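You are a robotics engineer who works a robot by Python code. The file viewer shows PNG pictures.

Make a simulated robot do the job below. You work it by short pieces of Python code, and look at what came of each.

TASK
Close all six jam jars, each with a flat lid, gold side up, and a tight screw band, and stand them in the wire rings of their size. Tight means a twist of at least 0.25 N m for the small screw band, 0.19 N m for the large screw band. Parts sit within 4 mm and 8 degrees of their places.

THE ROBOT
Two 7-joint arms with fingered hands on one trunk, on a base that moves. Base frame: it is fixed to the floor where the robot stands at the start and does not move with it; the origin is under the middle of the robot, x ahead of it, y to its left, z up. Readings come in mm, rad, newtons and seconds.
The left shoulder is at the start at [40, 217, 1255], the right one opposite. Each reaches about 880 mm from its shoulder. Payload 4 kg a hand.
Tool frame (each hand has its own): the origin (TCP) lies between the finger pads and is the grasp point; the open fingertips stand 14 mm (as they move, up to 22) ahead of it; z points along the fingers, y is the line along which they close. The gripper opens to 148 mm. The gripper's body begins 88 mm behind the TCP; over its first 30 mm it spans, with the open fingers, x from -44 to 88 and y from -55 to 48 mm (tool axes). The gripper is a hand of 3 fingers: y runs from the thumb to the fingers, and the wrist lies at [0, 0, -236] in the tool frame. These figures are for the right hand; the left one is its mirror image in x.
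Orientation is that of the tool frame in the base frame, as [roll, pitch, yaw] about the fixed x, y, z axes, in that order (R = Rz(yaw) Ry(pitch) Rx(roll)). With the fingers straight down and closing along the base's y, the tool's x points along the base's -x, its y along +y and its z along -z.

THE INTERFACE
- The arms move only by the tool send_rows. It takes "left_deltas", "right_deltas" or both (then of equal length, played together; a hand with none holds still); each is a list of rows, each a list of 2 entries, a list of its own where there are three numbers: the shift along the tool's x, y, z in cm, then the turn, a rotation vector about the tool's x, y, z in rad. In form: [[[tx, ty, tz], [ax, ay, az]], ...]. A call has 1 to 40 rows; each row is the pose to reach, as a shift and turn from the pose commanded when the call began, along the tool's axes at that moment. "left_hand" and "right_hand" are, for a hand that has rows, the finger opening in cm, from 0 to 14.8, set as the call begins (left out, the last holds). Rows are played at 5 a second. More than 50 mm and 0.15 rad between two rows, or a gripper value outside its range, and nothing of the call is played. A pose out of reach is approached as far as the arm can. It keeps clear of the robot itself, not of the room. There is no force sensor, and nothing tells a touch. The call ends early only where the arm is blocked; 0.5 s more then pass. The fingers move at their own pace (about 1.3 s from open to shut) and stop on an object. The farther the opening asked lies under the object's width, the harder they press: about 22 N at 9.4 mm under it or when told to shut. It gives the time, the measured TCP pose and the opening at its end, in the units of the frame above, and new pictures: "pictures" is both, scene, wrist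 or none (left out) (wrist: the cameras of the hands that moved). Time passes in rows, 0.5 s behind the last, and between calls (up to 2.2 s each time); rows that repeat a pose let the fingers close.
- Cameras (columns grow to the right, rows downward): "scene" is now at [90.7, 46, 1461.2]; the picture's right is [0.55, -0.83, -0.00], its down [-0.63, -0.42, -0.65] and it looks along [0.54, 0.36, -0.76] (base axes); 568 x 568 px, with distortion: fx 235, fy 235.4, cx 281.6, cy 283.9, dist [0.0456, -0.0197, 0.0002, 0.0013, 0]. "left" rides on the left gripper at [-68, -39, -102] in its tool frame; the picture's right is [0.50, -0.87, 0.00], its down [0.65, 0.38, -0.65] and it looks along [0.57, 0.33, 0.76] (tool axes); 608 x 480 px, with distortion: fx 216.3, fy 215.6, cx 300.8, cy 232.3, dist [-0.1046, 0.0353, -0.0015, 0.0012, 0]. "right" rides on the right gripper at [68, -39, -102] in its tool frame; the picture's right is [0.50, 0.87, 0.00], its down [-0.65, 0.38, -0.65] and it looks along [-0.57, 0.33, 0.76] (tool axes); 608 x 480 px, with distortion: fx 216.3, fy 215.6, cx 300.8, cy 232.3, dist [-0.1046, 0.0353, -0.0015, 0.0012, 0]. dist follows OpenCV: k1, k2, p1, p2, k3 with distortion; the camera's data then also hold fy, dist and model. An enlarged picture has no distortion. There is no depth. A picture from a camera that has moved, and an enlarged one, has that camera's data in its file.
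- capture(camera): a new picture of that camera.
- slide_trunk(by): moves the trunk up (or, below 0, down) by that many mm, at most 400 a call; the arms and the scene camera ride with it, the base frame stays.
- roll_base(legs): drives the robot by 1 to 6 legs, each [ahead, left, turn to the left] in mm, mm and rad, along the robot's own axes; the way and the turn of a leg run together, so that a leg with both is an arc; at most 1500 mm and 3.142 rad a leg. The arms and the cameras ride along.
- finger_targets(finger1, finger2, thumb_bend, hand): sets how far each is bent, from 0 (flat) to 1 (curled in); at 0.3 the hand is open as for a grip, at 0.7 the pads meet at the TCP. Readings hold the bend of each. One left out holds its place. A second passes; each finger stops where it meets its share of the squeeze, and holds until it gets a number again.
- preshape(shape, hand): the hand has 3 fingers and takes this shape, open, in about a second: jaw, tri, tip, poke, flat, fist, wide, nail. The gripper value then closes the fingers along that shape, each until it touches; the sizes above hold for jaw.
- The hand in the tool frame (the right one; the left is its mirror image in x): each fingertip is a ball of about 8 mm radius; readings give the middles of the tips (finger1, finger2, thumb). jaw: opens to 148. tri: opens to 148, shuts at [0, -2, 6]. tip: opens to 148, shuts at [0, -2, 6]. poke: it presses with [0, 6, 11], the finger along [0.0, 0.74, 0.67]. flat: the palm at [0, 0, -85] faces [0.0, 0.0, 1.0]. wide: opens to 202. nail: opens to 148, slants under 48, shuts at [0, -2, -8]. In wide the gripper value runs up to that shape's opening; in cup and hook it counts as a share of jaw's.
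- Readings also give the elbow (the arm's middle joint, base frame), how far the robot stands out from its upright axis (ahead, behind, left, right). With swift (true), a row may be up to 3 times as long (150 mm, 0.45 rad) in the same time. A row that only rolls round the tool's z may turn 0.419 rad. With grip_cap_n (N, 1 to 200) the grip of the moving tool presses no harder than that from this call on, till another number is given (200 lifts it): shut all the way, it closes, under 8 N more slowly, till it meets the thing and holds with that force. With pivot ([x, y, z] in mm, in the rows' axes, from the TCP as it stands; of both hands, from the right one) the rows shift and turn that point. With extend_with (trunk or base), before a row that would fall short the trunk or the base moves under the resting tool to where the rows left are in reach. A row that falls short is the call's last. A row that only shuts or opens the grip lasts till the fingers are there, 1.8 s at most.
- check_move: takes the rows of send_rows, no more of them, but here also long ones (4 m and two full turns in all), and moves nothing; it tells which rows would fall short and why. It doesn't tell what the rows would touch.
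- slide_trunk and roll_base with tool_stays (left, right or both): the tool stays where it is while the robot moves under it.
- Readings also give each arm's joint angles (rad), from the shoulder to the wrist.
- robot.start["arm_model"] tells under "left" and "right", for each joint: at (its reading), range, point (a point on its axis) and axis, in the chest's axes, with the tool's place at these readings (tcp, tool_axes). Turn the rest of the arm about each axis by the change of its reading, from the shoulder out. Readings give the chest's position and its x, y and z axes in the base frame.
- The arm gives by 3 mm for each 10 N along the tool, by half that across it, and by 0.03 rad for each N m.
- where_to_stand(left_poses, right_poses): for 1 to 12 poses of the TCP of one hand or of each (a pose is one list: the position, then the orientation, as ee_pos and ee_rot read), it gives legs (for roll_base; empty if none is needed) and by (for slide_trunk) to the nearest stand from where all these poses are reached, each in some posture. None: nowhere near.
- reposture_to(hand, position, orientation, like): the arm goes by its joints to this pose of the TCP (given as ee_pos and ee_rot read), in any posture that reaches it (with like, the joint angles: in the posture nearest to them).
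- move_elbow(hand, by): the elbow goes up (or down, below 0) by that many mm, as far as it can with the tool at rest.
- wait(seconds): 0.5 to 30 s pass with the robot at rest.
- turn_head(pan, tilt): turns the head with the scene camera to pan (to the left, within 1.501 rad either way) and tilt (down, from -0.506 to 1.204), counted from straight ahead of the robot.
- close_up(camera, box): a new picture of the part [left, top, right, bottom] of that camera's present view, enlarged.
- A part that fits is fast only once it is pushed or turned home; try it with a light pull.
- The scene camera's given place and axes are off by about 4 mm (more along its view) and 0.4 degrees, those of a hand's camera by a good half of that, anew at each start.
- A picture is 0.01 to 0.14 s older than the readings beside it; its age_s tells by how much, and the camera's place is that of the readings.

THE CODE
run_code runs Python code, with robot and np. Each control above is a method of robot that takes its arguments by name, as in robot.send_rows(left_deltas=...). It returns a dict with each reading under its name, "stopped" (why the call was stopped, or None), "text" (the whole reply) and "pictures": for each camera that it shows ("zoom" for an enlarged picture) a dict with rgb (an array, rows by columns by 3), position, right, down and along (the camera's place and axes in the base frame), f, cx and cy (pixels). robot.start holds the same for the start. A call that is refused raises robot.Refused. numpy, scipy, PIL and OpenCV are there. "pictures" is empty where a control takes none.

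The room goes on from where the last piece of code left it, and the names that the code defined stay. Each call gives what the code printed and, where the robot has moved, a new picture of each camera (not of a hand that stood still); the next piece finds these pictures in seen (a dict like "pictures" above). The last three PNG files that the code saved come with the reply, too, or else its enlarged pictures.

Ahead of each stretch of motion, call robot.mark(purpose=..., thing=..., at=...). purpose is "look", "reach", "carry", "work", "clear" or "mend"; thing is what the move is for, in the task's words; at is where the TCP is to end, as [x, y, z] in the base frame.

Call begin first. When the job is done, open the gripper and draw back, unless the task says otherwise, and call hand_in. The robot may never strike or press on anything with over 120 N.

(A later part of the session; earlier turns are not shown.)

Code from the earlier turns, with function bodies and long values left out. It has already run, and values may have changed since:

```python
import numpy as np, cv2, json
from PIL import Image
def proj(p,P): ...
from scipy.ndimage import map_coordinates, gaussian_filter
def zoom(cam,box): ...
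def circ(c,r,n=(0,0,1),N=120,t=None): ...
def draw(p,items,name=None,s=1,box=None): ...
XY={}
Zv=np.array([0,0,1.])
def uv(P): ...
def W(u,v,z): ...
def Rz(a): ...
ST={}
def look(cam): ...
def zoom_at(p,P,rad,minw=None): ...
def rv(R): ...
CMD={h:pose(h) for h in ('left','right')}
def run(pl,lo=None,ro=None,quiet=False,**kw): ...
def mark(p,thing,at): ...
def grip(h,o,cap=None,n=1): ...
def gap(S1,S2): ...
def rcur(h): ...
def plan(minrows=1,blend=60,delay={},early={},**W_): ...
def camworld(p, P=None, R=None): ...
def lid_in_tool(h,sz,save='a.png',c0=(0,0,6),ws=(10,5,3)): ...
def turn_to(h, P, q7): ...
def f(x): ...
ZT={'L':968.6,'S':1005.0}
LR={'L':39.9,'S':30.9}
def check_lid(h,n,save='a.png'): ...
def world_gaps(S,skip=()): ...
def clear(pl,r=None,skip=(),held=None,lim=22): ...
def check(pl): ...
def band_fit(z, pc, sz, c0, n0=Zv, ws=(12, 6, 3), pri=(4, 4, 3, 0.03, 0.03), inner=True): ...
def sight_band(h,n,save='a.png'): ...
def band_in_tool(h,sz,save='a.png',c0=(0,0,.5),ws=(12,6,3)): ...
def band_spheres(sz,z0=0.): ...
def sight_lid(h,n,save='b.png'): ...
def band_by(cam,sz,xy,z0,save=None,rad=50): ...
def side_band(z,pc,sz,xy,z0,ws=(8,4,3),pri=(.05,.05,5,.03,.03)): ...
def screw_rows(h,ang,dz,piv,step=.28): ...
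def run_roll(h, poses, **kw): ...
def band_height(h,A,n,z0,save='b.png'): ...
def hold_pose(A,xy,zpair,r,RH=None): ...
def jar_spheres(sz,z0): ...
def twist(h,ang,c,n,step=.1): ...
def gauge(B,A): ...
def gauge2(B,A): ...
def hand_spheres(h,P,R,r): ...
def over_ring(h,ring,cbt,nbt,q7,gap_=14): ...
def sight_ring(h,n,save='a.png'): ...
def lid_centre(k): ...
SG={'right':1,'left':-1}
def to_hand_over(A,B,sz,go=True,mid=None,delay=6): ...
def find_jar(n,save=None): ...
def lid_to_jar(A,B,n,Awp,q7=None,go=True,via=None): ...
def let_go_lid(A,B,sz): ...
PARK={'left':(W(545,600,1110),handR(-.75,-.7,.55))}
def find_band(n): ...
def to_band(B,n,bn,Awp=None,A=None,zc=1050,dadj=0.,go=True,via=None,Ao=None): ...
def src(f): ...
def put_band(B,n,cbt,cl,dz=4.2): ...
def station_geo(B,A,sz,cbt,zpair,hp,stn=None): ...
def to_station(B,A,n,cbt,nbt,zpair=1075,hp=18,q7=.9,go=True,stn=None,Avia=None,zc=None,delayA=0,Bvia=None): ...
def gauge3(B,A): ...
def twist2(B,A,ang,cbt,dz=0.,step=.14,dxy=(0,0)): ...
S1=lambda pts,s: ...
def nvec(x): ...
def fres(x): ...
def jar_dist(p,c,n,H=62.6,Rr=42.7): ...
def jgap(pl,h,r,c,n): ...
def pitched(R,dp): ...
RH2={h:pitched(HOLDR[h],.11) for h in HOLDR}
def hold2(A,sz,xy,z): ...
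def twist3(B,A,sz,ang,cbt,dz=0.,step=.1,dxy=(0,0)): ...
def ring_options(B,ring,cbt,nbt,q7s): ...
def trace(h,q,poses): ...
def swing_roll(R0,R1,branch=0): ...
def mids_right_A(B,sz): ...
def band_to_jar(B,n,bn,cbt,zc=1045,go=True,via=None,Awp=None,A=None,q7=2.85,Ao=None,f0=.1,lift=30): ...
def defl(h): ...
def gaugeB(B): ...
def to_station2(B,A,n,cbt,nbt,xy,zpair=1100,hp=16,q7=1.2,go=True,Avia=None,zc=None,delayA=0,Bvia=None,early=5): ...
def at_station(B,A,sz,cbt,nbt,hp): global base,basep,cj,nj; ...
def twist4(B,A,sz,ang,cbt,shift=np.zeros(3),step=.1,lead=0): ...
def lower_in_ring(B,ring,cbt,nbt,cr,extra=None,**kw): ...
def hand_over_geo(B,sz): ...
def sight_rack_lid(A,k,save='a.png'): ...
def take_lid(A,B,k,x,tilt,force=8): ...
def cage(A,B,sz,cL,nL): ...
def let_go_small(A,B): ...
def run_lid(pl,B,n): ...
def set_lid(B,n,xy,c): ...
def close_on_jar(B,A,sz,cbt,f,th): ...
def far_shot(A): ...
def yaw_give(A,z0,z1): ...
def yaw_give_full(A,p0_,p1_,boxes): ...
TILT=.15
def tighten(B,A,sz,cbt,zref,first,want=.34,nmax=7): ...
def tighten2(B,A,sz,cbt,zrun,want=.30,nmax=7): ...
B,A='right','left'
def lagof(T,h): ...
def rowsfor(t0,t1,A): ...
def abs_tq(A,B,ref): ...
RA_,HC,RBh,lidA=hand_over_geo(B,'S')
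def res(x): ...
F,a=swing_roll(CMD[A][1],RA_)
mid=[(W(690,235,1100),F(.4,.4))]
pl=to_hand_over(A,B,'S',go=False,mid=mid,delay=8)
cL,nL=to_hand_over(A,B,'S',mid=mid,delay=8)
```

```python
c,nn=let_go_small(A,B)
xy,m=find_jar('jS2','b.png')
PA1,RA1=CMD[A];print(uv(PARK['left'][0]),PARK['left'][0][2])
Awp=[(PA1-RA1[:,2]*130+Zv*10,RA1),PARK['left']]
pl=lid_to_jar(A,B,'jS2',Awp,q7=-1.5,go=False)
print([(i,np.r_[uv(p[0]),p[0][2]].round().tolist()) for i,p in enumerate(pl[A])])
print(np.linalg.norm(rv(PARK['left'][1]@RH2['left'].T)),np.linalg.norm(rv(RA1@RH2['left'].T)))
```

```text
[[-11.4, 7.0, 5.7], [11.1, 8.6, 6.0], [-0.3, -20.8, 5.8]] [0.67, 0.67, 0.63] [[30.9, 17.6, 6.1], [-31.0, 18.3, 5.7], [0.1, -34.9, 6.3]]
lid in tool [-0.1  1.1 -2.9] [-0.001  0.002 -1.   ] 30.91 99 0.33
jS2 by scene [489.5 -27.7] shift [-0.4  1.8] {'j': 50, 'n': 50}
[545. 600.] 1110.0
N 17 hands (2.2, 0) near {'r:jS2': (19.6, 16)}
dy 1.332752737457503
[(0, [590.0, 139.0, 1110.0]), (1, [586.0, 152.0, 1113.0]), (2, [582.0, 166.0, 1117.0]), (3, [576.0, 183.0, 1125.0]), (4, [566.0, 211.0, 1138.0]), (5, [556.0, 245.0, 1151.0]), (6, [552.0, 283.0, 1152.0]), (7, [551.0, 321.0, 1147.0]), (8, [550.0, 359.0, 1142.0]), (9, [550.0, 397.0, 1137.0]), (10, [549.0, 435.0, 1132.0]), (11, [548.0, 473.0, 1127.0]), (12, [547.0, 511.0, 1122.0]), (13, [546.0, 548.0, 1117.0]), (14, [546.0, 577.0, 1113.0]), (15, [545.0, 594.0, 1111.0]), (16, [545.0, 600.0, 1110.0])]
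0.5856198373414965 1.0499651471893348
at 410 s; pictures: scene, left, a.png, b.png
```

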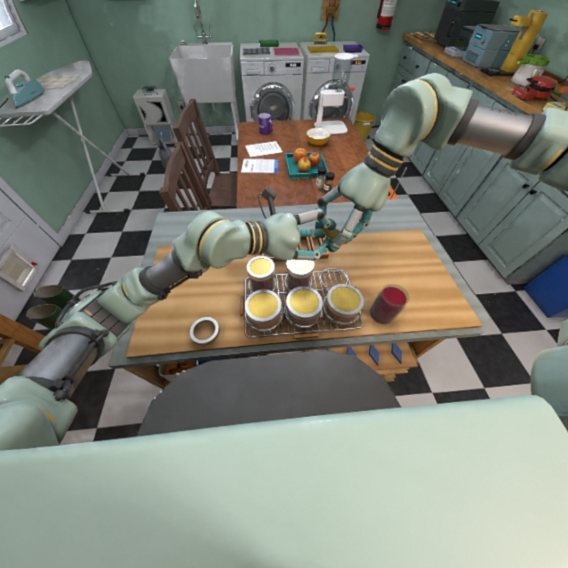

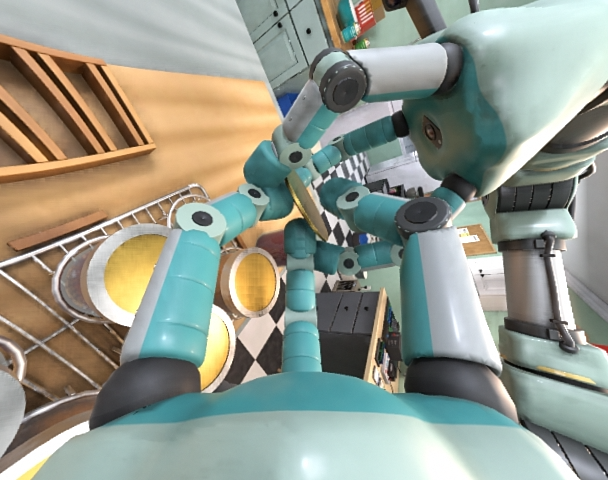

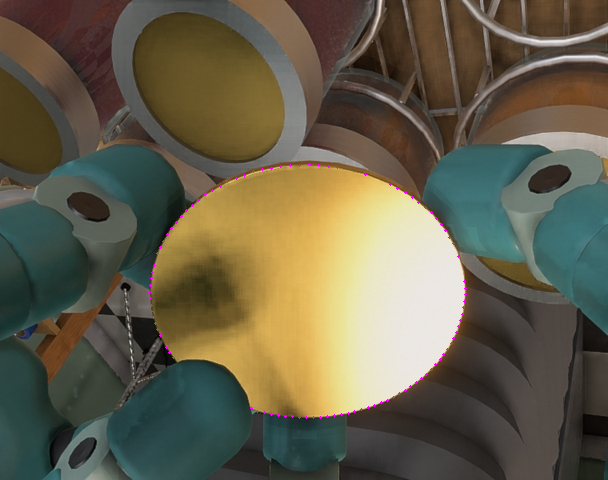

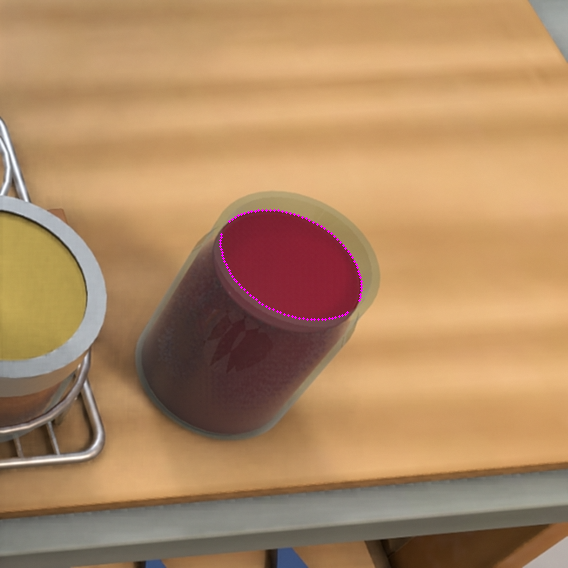

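```python
ch=(np.array(ST['chest position']),np.array(ST['chest axes']).T)
for q,e,el in trace(A,np.array(ST[A+'_joint angles']),pl[A]):print(q.round(2),np.round(e,1),np.r_[uv(el),el[2]].round())
```

```text
[ 0.89  0.37 -1.    2.07 -2.47  0.95 -0.09] 0.0 [ 446.  594. 1058.]
[ 0.89  0.41 -0.98  2.11 -2.45  0.95 -0.09] 0.0 [ 443.  606. 1060.]
[ 0.89  0.45 -0.97  2.14 -2.43  0.95 -0.09] 0.0 [ 439.  619. 1063.]
[ 0.89  0.5  -0.95  2.19 -2.4   0.96 -0.08] 0.0 [ 434.  636. 1068.]
[ 0.9   0.58 -0.91  2.25 -2.34  0.96 -0.08] 0.0 [ 424.  663. 1079.]
[ 0.9   0.68 -0.86  2.31 -2.24  0.95 -0.1 ] 0.0 [ 409.  695. 1093.]
[ 0.84  0.78 -0.78  2.37 -2.2   0.95 -0.03] 0.0 [ 382.  725. 1098.]
[ 0.77  0.89 -0.71  2.4  -2.17  0.92  0.04] 0.0 [ 351.  753. 1103.]
[ 0.69  0.99 -0.63  2.42 -2.11  0.89  0.1 ] 0.0 [ 318.  779. 1115.]
[ 0.6   1.11 -0.55  2.43 -2.04  0.83  0.15] 0.0 [ 284.  803. 1132.]
[ 0.49  1.23 -0.47  2.42 -1.94  0.74  0.2 ] 0.0 [ 250.  822. 1158.]
[ 0.35  1.37 -0.39  2.39 -1.82  0.63  0.23] 0.0 [ 218.  838. 1195.]
[ 0.19  1.55 -0.33  2.36 -1.61  0.43  0.22] 0.0 [ 194.  847. 1254.]
[ 0.23  1.72 -0.49  2.31 -1.21  0.27 -0.01] 0.0 [ 180.  845. 1310.]
[ 0.37  1.76 -0.65  2.27 -1.02  0.29 -0.15] 0.0 [ 167.  844. 1322.]
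[ 0.43  1.78 -0.72  2.24 -0.95  0.32 -0.2 ] 0.0 [ 159.  843. 1327.]
[ 0.44  1.79 -0.74  2.23 -0.93  0.33 -0.22] 0.0 [ 157.  842. 1328.]
at 410 s; pictures: none, as the robot has not moved
```

```python
park=(W(670,430,1150),RH2['left'])
F,a=swing_roll(RA1,RH2['left'])
Awp=[(PA1-RA1[:,2]*110+Zv*5,F(.15,.15)),park]
pl=lid_to_jar(A,B,'jS2',Awp,q7=-1.5,go=False)
for (q,e,el),p in zip(trace(A,np.array(ST[A+'_joint angles']),pl[A]),pl[A]):print(np.r_[uv(p[0]),p[0][2]].round(),q.round(2),np.round(e,1),np.r_[uv(el),el[2]].round())
Re,dy=turn_to(B,np.r_[XY['jS2'],1040],-2.85);Rb=Rz(dy)@Re
print([round(float(gap(hand_spheres(B,np.r_[XY['bS1'],z],Rb,49),hand_spheres(A,*park,60)))) for z in (925,1000,1060,1100)])
```

```text
N 17 hands (1.7, 0) near {'r:jS2': (19.6, 16)}
dy 1.332752737457503
[ 591.  137. 1109.] [ 0.9   0.37 -1.    2.07 -2.47  0.95 -0.09] 0.0 [ 447.  592. 1058.]
[ 588.  148. 1112.] [ 0.89  0.4  -0.99  2.1  -2.46  0.95 -0.09] 0.0 [ 444.  602. 1059.]
[ 584.  159. 1115.] [ 0.89  0.43 -0.98  2.12 -2.45  0.95 -0.09] 0.0 [ 441.  613. 1061.]
[ 580.  170. 1119.] [ 0.89  0.46 -0.96  2.15 -2.43  0.96 -0.08] 0.0 [ 437.  623. 1063.]
[ 575.  186. 1125.] [ 0.88  0.5  -0.93  2.19 -2.39  0.97 -0.05] 0.0 [ 431.  637. 1065.]
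[ 567.  210. 1136.] [ 0.86  0.56 -0.88  2.25 -2.34  0.98 -0.01] 0.0 [ 421.  658. 1070.]
[ 565.  236. 1144.] [ 0.85  0.63 -0.82  2.27 -2.25  0.97  0.01] 0.0 [ 408.  680. 1075.]
[ 574.  260. 1146.] [ 0.82  0.68 -0.77  2.24 -2.12  0.95  0.01] 0.0 [ 396.  697. 1078.]
[ 587.  283. 1147.] [ 0.8   0.72 -0.72  2.19 -1.98  0.93 -0.02] 0.0 [ 386.  710. 1081.]
[ 600.  307. 1147.] [ 0.79  0.76 -0.67  2.13 -1.85  0.93 -0.04] 0.0 [ 377.  721. 1084.]
[ 613.  330. 1148.] [ 0.77  0.79 -0.63  2.07 -1.74  0.95 -0.07] 0.0 [ 369.  729. 1087.]
[ 626.  353. 1148.] [ 0.76  0.81 -0.59  2.   -1.64  0.98 -0.09] 0.0 [ 363.  736. 1089.]
[ 640.  376. 1149.] [ 0.75  0.83 -0.56  1.92 -1.55  1.02 -0.11] 0.0 [ 359.  741. 1093.]
[ 652.  399. 1149.] [ 0.76  0.84 -0.54  1.84 -1.48  1.06 -0.12] 0.0 [ 357.  745. 1096.]
[ 662.  416. 1150.] [ 0.76  0.85 -0.53  1.78 -1.44  1.1  -0.12] 0.0 [ 356.  747. 1099.]
[ 668.  427. 1150.] [ 0.77  0.85 -0.52  1.74 -1.41  1.13 -0.12] 0.0 [ 356.  749. 1101.]
[ 670.  430. 1150.] [ 0.77  0.86 -0.52  1.73 -1.41  1.14 -0.12] 0.0 [ 356.  749. 1102.]
[61, 67, 65, 63]
at 410 s; pictures: scene
```

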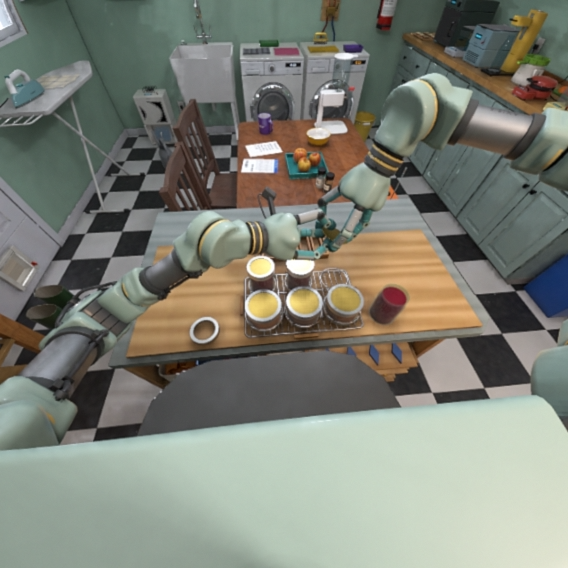

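```python
xy,c=run_lid(pl,B,'jS2')
```

```text
right t 413.9 uvz [ 488.1  -26.8 1040.3] err [-1.9  2.7  1.3] [ 0.004  0.002 -0.005] open 53.1 q [ 1.94  1.13 -1.96  2.29 -2.01  1.71 -1.48] elb [ 341. -264. 1312.]
left t 413.9 uvz [ 668.2  430.6 1150.6] err [-1.8  0.6  0.6] [0.001 0.001 0.002] open 15.6 q [ 0.76  0.85 -0.49  1.75 -1.44  1.15 -0.09] elb [ 354.  751. 1095.]
lid in tool [-0.2  1.7 -2.6] [ 0.005 -0.01  -1.   ] 30.9 108 0.37
jar [490.8 -30.1] shift [ 0.9 -0.6] from hand [ 0.9 -0.6] 97 of 120
jar - lid [0.2 1. ]
at 414 s; pictures: scene, right, left, a.png, b.png
```

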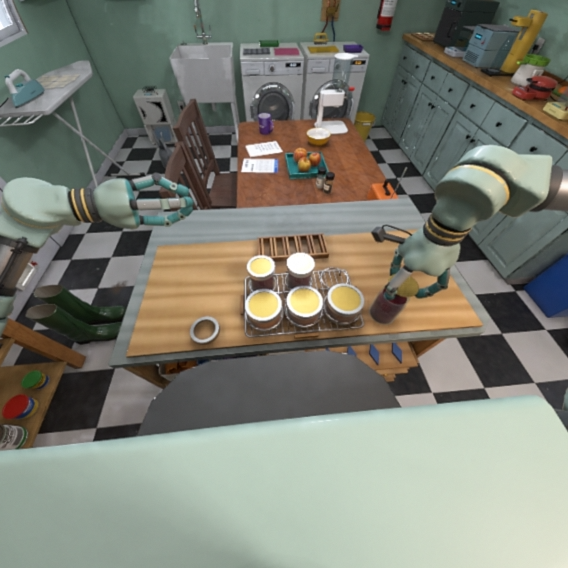

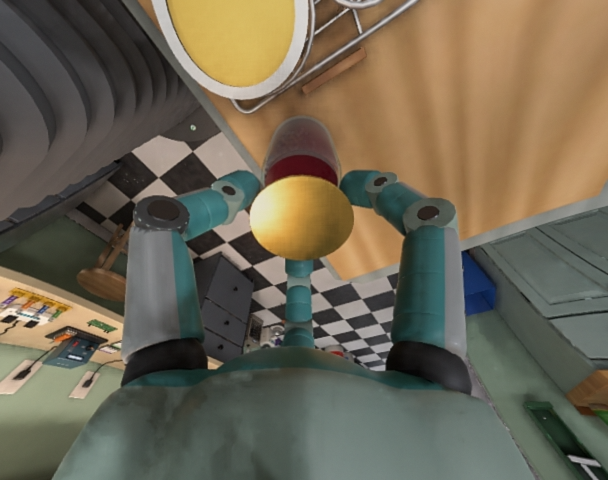

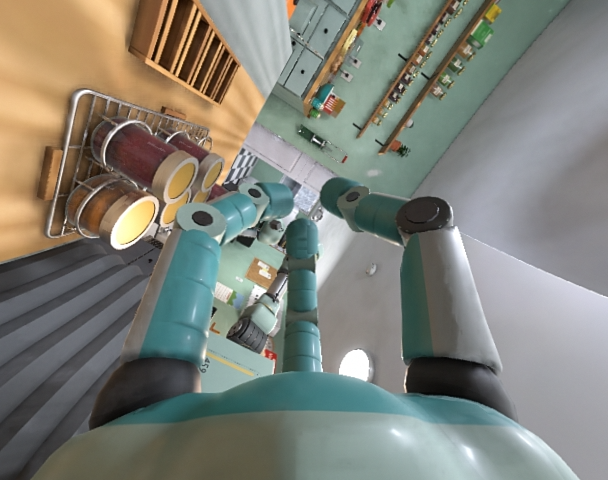

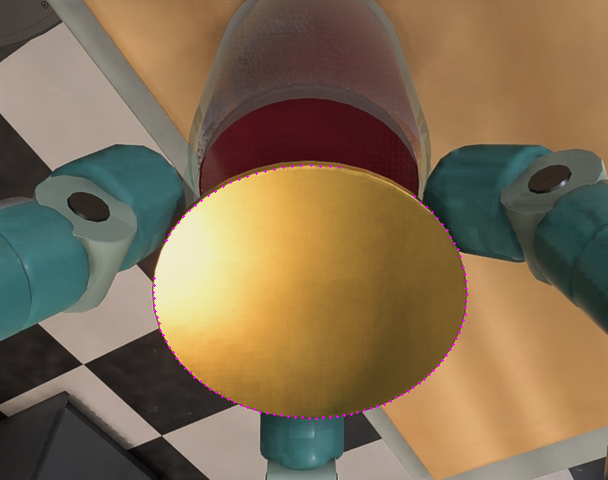

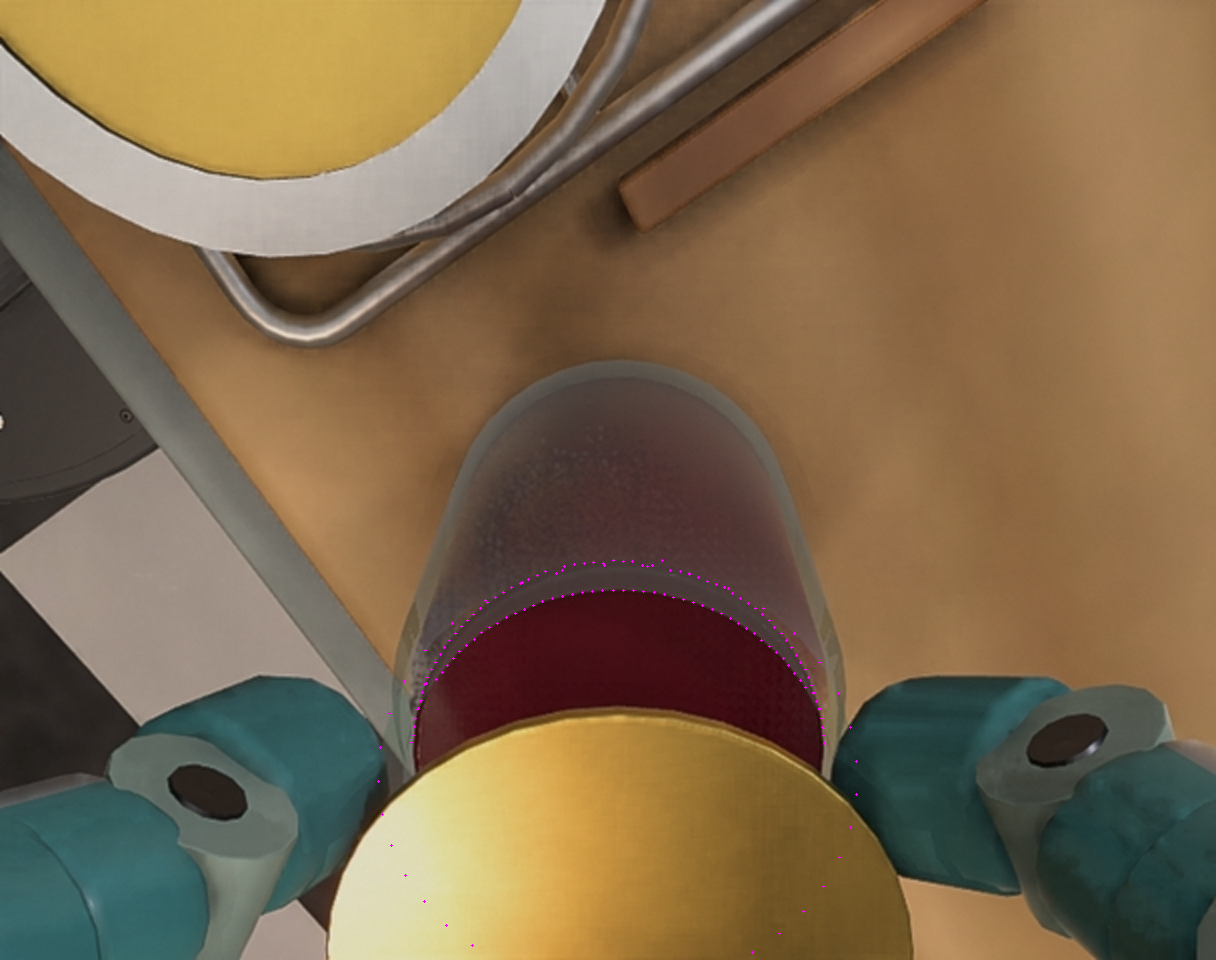

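```python
def rest_err(h):
    p=look(h);P,R=CMD[h];o=np.array([68*SG[h],-39,-102.]);return np.array(p['position'])-(P+R@o)
e=rest_err(B);print(uv(e).round(1),e[2].round(1))
```

```text
[-1.1  2.3] 0.9
at 414 s; pictures: none, as the robot has not moved
```

```python
n='jS2';sz='S';P,R=CMD[B];jt=xy+e[:2];xyT=jt-.4*(R@c)[:2];D=2*LR[sz];zt=ZT[sz]-.6
mark('carry','small flat lid',np.r_[xyT,zt+8.5])
run(plan(**{B:[(np.r_[xyT-.8*e[:2],zt+24],R,9),(np.r_[xyT-.7*e[:2],zt+13],R,7)]},blend=4),grip_cap_n=5)
e=rest_err(B);print('err',uv(e).round(1),e[2].round(1),'TCP - target',uv(CMD[B][0][:2]+e[:2]-xyT).round(1))
c,nn=lid_in_tool(B,sz,c0=c,ws=(10,6,4,3))
z=zoom_at(look('scene'),np.r_[jt,1005],60);draw(z,[],'b.png')
```

```text
right t 415.3 uvz [ 489.1  -27.4 1016.7] err [-1.   1.4 -0.7] [ 0.004  0.002 -0.007] open 53.1 q [ 1.88  1.13 -1.98  2.29 -2.05  1.66 -1.45] elb [ 347. -267. 1306.]
err [-0.9  0.8] -0.6 TCP - target [-0.1 -0.9]
lid in tool [ 0.1  1.4 -2.4] [ 0.02  -0.026 -0.999] 30.9 103 0.28
at 415 s; pictures: scene, right, a.png, b.png
```

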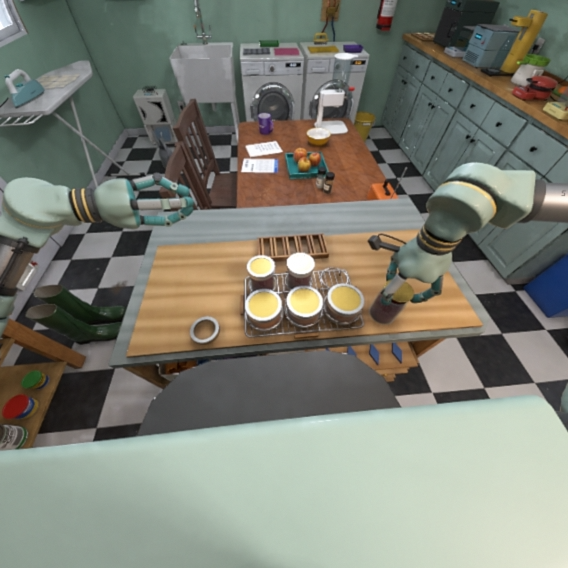

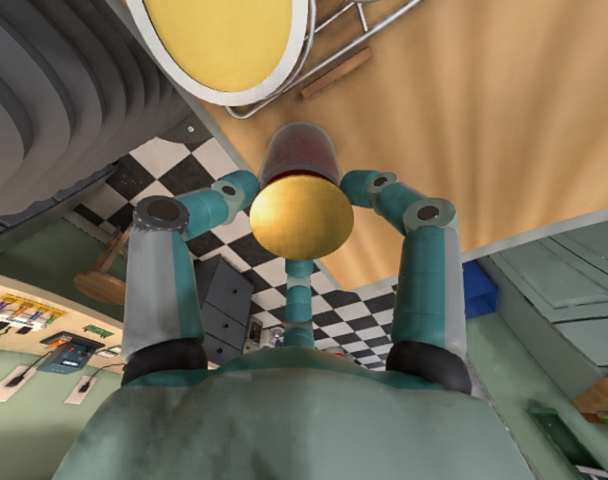

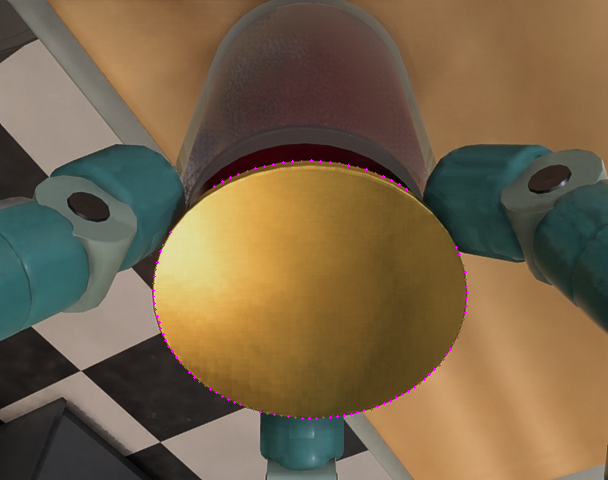

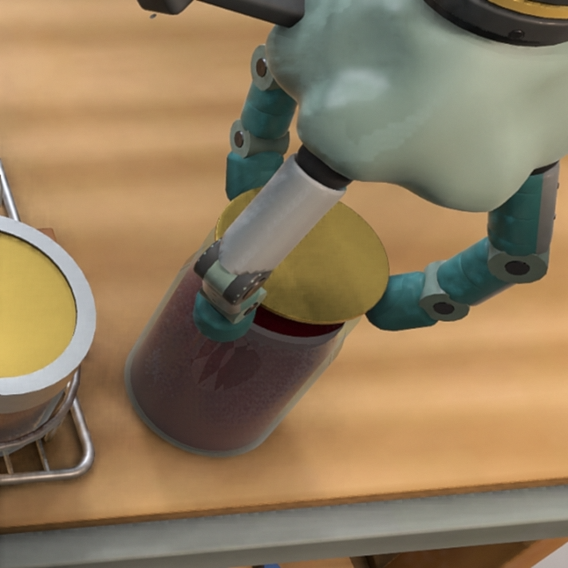

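```python
xyC=xyT-e[:2]*np.array([1,1])+W(0,.3,0)[:2]
run(plan(**{B:[(np.r_[xyC,ZT['S']+8.5+.2],R,3)]}),ro=D-2.3)
mark('clear','small flat lid',CMD[B][0]);grip(B,D+9)
e=rest_err(B);XY[n]=jt-e[:2];print('err',uv(e).round(1))
check_lid(B,n);print('true jar',uv(jt))
```

```text
right t 416.1 uvz [ 489.7  -26.7 1014.3] err [-0.6  0.9  0.6] [ 0.004  0.002 -0.007] open 58.9 q [ 1.87  1.12 -1.98  2.29 -2.06  1.65 -1.44] elb [ 346. -264. 1302.]
right t 416.7 open 69.9 [[36.8, 22.1, 6.0], [-37.6, 21.5, 5.8], [0.2, -42.4, 6.5]] [0.51, 0.5, 0.51]
err [-1.3  0.9]
hand [491.6 -30.3] 1.1 [-0.001  0.     1.   ] 100 | scene [489.7 -29.2] 1.2 [ 0.003 -0.017  1.   ] 81 | jar [490.9 -28.7]
true jar [489.66966819 -27.7667306 ]
at 417 s; pictures: scene, right, a.png
```

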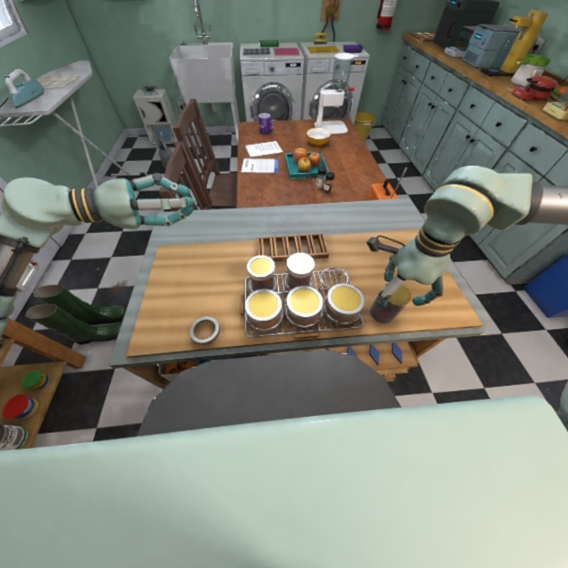

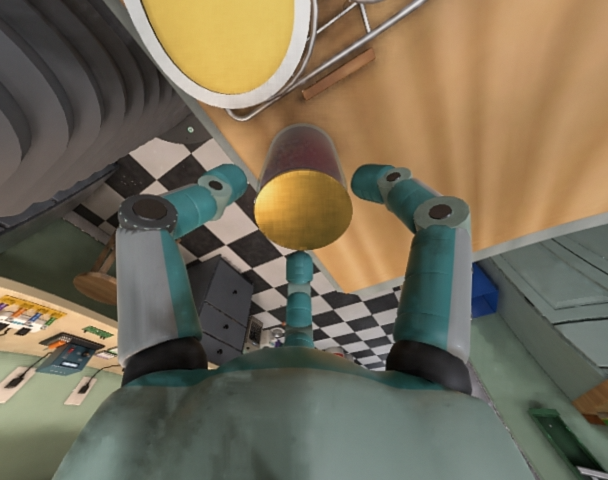

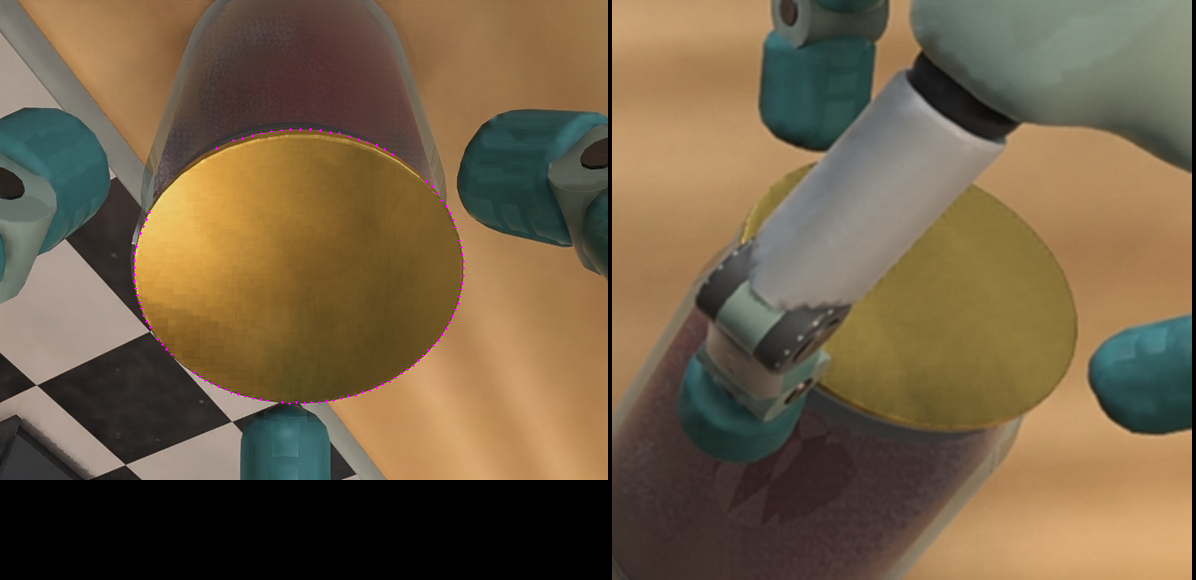

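```python
cb,ne=find_band('bS1');print(uv(cb))
XY['bS1']=cb[:2].copy()
pl=to_band(B,'jS2','bS1',zc=1045,go=False)
for (q,e_,el),p in list(zip(trace(B,np.array(ST[B+'_joint angles']),pl[B]),pl[B]))[::2]:print(np.r_[uv(p[0]),p[0][2]].round(),q.round(2),np.round(e_,1),np.r_[uv(el),el[2]].round())
```

```text
bS1 by scene shift [ 0.  -0.1] 206
[479.36687532 427.3498506 ]
N 18 hands (73.2, 17) near {'r:jS2': (8.1, 0), 'r:bS1': (21.3, 17)}
N 3 hands (72.2, 0) near {}
dy 1.4015810962080928
[ 490.  -26. 1020.] [ 1.87  1.1  -1.98  2.28 -2.05  1.66 -1.46] 0.0 [ 353. -264. 1307.]
[ 490.   -3. 1059.] [ 1.96  1.04 -1.93  2.29 -1.97  1.71 -1.56] 0.0 [ 366. -251. 1330.]
[ 488.   76. 1059.] [ 1.9   0.8  -1.87  2.31 -1.93  1.65 -1.51] 0.0 [ 430. -193. 1343.]
[ 486.  157. 1059.] [ 1.87  0.55 -1.81  2.26 -1.91  1.62 -1.53] 0.0 [ 481. -117. 1350.]
[ 484.  238. 1059.] [ 1.85  0.31 -1.77  2.13 -1.88  1.6  -1.63] 0.0 [ 512.  -34. 1354.]
[ 482.  319. 1059.] [ 1.84  0.08 -1.76  1.95 -1.84  1.58 -1.82] 0.0 [ 521.   49. 1356.]
[ 480.  396. 1055.] [ 1.84 -0.13 -1.76  1.72 -1.8   1.58 -2.07] 0.0 [ 514.  126. 1352.]
[ 479.  422. 1009.] [ 1.75 -0.21 -1.82  1.64 -1.85  1.53 -2.12] 0.0 [ 513.  155. 1319.]
[479. 427. 963.] [ 1.67 -0.24 -1.88  1.6  -1.91  1.47 -2.11] 0.0 [ 514.  164. 1287.]
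at 417 s; pictures: scene, 1157_zoom.png
```

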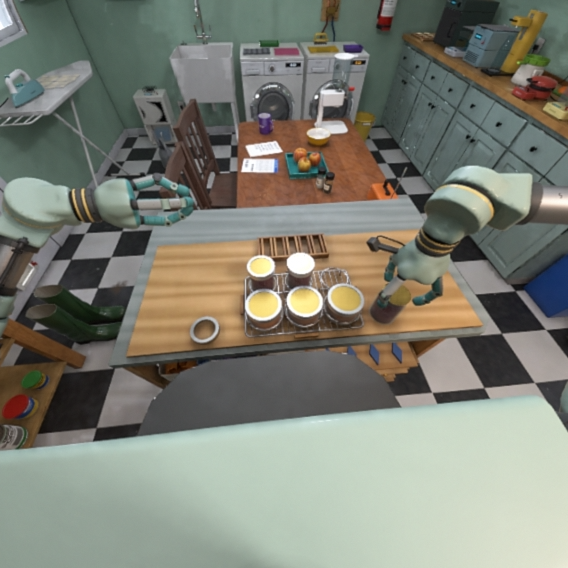

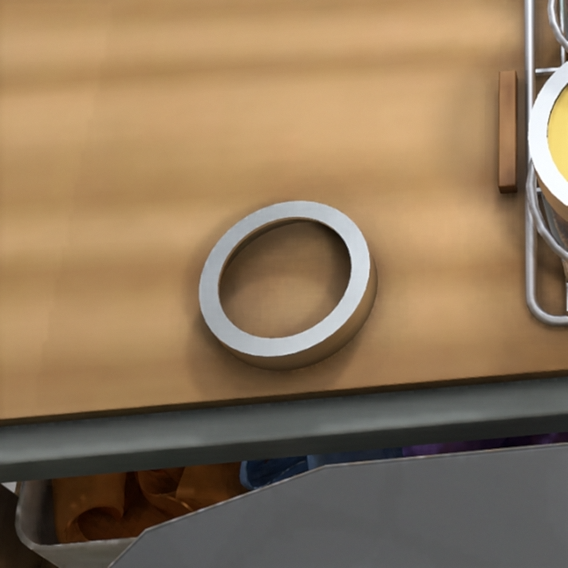

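```python
cb,ne=to_band(B,'jS2','bS1',zc=1045)
e=rest_err(B);print('err',uv(e).round(1),e[2].round(1))
```

```text
N 18 hands (73.2, 17) near {'r:jS2': (8.1, 0), 'r:bS1': (21.3, 17)}
N 3 hands (72.2, 0) near {}
dy 1.4015810962080928
right t 421.6 uvz [478.3 429.1 959.6] err [-1.1  1.7  2.7] [ 0.004  0.001 -0.004] open 80.7 q [ 1.69 -0.23 -1.89  1.63 -1.88  1.44 -2.08] elb [ 513.  164. 1291.]
band [479.4 425.7] 922.3 shift [ 0.  -1.7] 191
err [-1.   1.8] 3.0
at 422 s; pictures: scene, right, a.png
```

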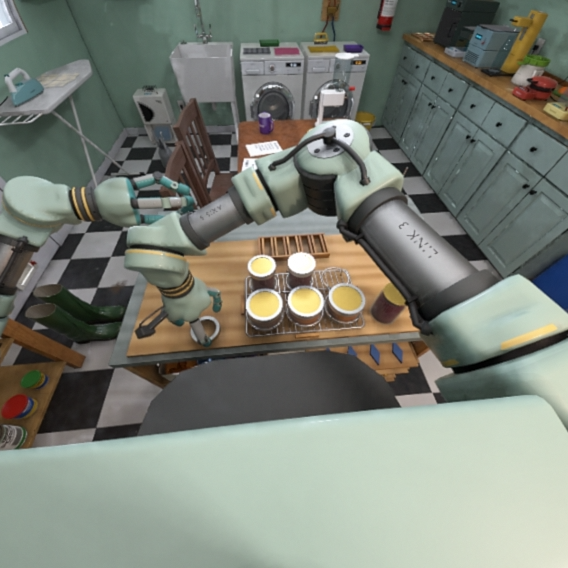

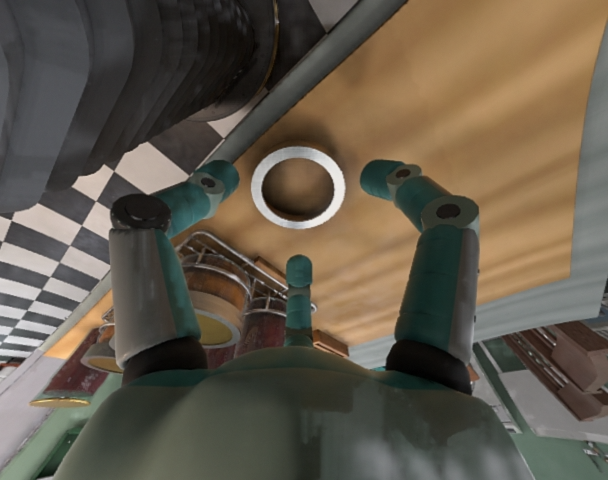

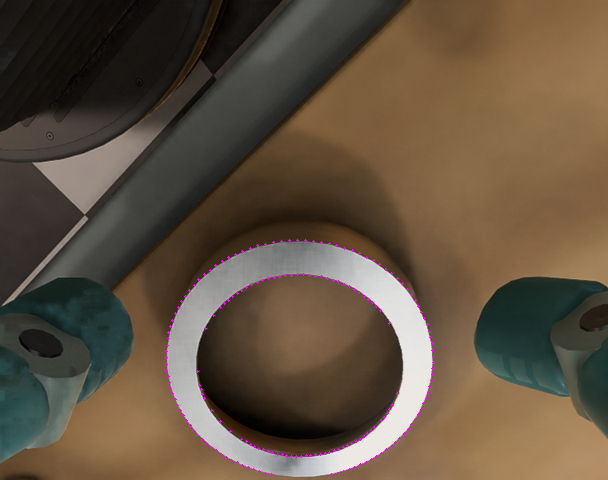

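```python
P,R=CMD[B];tgt=np.r_[cb[:2]+.3*e[:2],924.8]
mark('reach','small screw band',tgt);run(plan(**{B:[(tgt,R,12)]}))
e=rest_err(B);print('err',uv(e).round(1),e[2].round(1))
cbt,nbt=band_in_tool(B,'S')
```

```text
right t 422.7 uvz [479.7 428.9 926.5] err [0.6 2.7 1.7] [ 0.004  0.002 -0.004] open 80.7 q [ 1.63 -0.24 -1.94  1.61 -1.92  1.4  -2.06] elb [ 512.  169. 1267.]
err [0.5 2.4] 2.0
band in tool [-0.7 -0.7  1.5] [-0.004 -0.004 -1.   ] 212
at 423 s; pictures: scene, right, a.png
```

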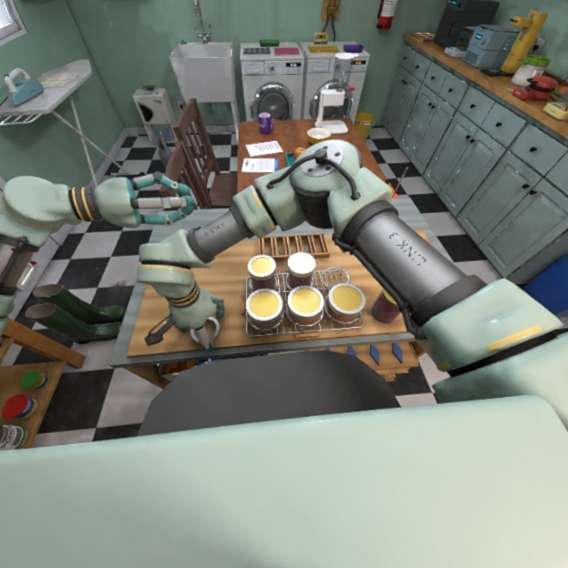

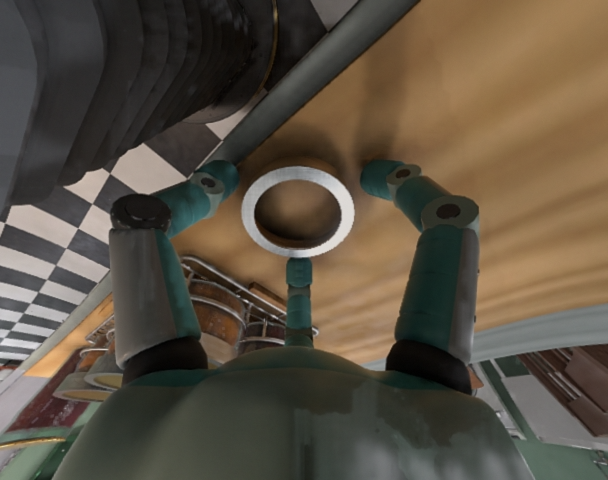

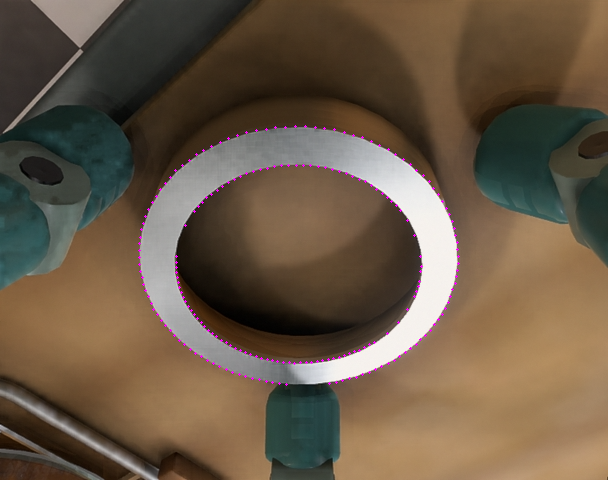

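```python
P,R=CMD[B];t2=P+R@np.array([-.5,-.5,1.2])
run({B:[(t2,R)]*5},ro=0,grip_cap_n=12);print(ST[B+'_fingertips'],ST[B+'_bend'])
cbt,nbt=band_in_tool(B,'S')
```

```text
right t 424.1 uvz [478.7 428.5 924.7] err [-0.1  2.9  1.1] [ 0.004  0.002 -0.004] open 61.2 q [ 1.63 -0.24 -1.95  1.61 -1.93  1.39 -2.05] elb [ 511.  168. 1268.]
[[33.9, 20.2, 6.1], [-34.1, 19.2, 5.4], [-0.3, -37.8, 5.5]] [0.53, 0.53, 0.54]
band in tool [-0.1  0.7 -0.7] [ 0.002 -0.008 -1.   ] 195
at 424 s; pictures: scene, right, a.png
```

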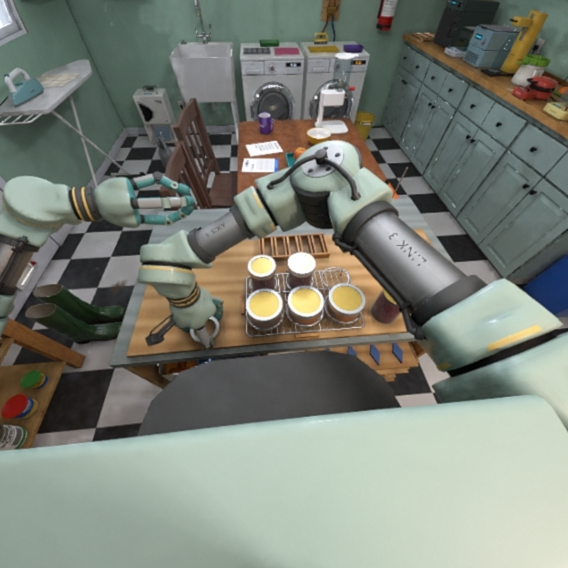

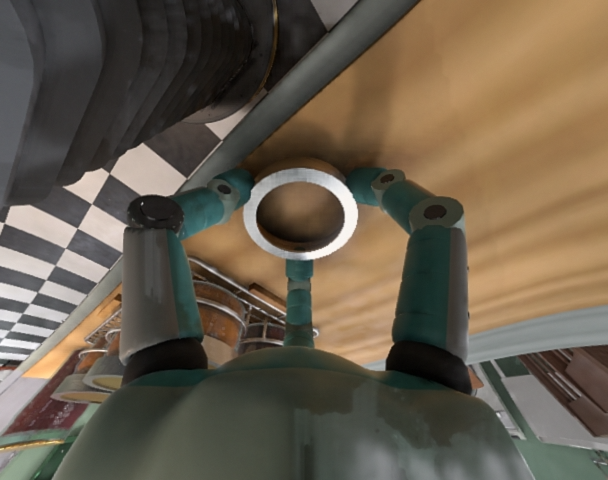

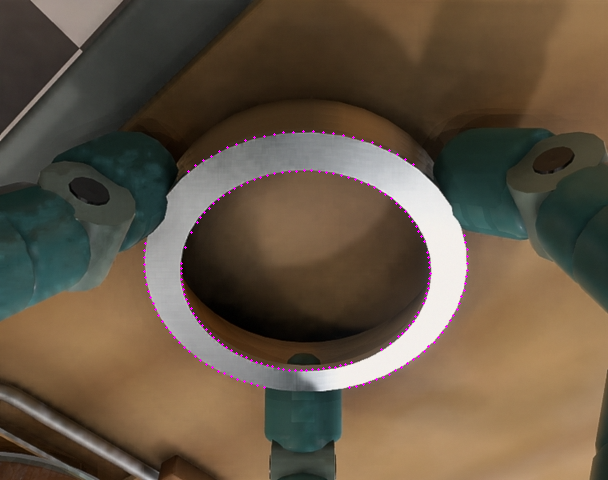

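```python
XY['jS2']=jt.copy()
cbt,nbt,cl=band_to_jar(B,'jS2','bS1',cbt,zc=1052,f0=.1,lift=75)
e=rest_err(B);print('err',uv(e).round(1),e[2].round(1),'lid true',uv(cl+e).round(1),'jar true',uv(jt).round(1))
```

```text
N 18 hands (73.3, 0) near {'r:jS2': (16.4, 17)}
dy 0.031625604097920146
right t 429.0 uvz [ 489.1  -26.8 1036.4] err [ 0.1  1.2 -1.6] [0.    0.002 0.001] open 60.9 q [ 2.06  1.09 -2.14  2.29 -1.96  1.59 -2.87] elb [ 344. -259. 1341.]
band in tool [-0.4  1.1 -0.6] [ 0.004 -0.004 -1.   ] 209
lid [489.4 -30.9] 1.1 shift [-0.3 -3.1] 77
lid - band [-0.9 -3. ]
err [-0.1  1.1] -0.6 lid true [489.2 -29.8] jar true [489.7 -27.8]
at 429 s; pictures: scene, right, a.png, b.png
```

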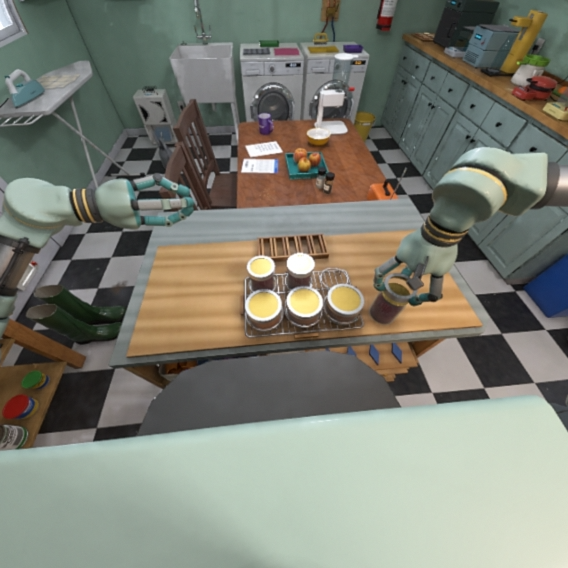

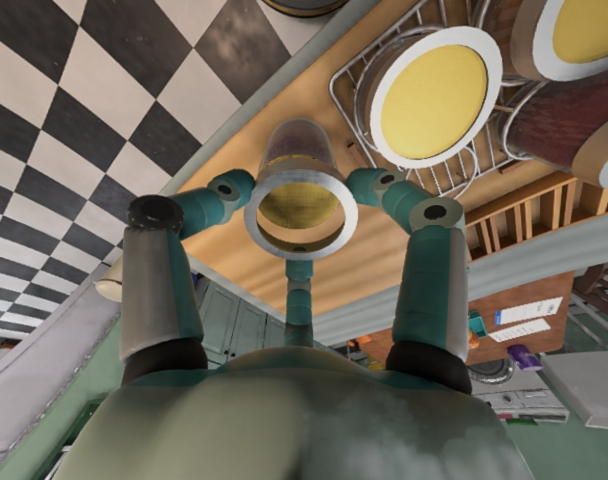

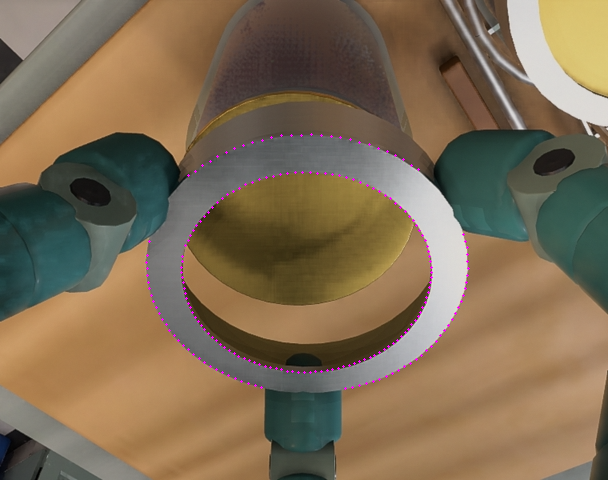

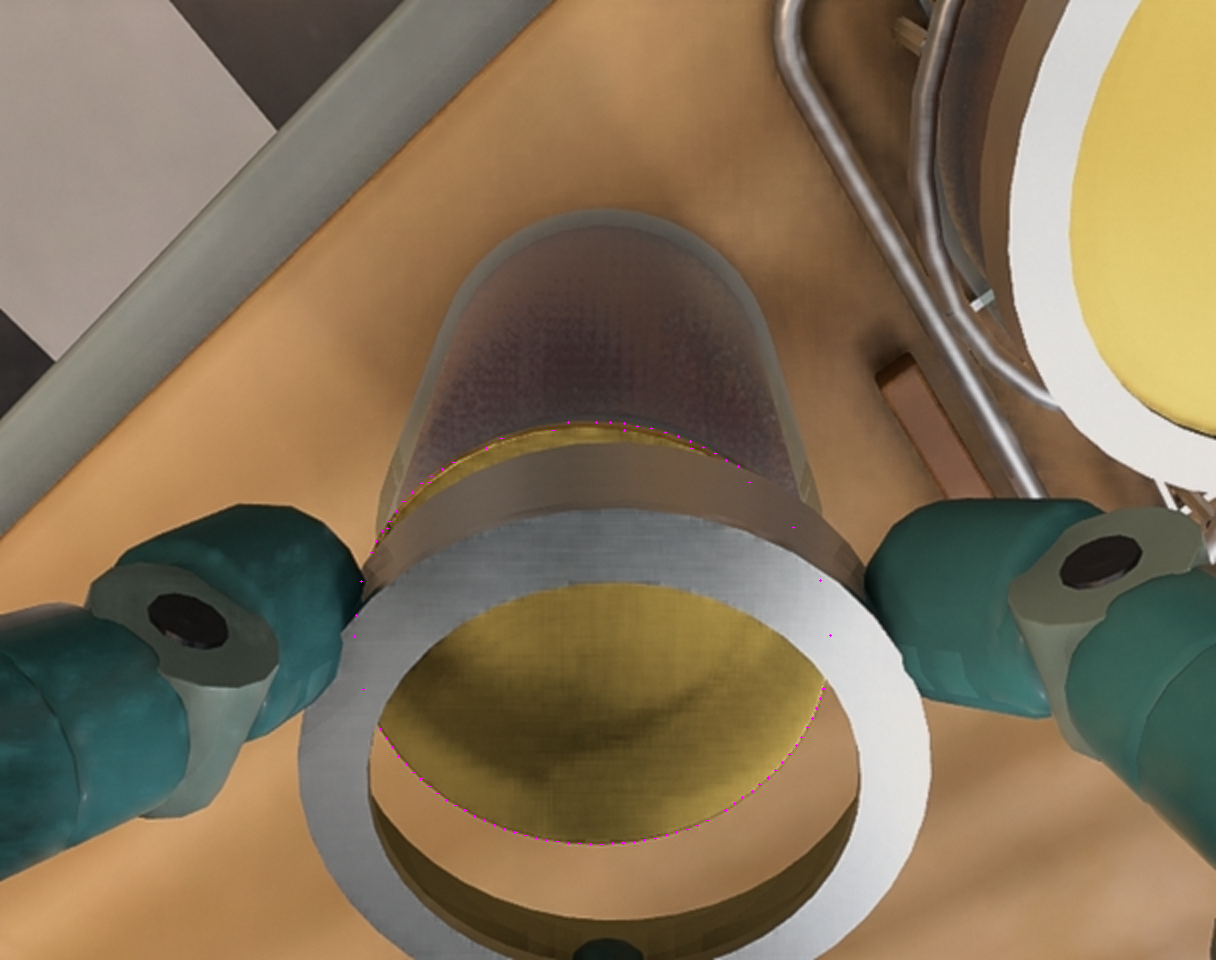

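```python
z=zoom(B,[245,95,355,182]);pc=camworld(z)
im=cv2.resize(z['rgb'],None,fx=2,fy=2,interpolation=cv2.INTER_CUBIC)
g=gaussian_filter(z['rgb'].astype(float),(1.2,1.2,0))
# silhouette of the glass: strongest outer edge near the model outline
def outline(c,r,zs):
    out=[]
    d=c-pc['position'][:2];D_=np.linalg.norm(d);a0=np.arctan2(d[1],d[0]);al=np.arccos(r/D_)
    for s in(1,-1):
        a=a0+np.pi+s*al;out.append(np.c_[np.tile(c+r*np.array([np.cos(a),np.sin(a)]),(len(zs),1)),zs])
    return out
for c_,col in ((cl[:2],(255,0,255)),(jt-e[:2],(0,255,0))):
    for pts in [circ(np.r_[c_,z_],r_,N=90) for z_,r_ in ((910.5,31.5),(985,31.8))]:
        for q in proj(pc,pts):cv2.circle(im,tuple(np.round(q*2+.5).astype(int).tolist()),1,col,-1)
Image.fromarray(im).save('a.png')
zs=zoom_at(look('scene'),np.r_[jt,985],50);Image.fromarray(cv2.resize(zs['rgb'],None,fx=2,fy=2,interpolation=cv2.INTER_CUBIC)).save('b.png')
print(uv(pc['right']),uv(pc['position']))
```

```text
[0.61069653 0.79186209] [426.47038862  21.71853168]
at 429 s; pictures: a.png, b.png
```

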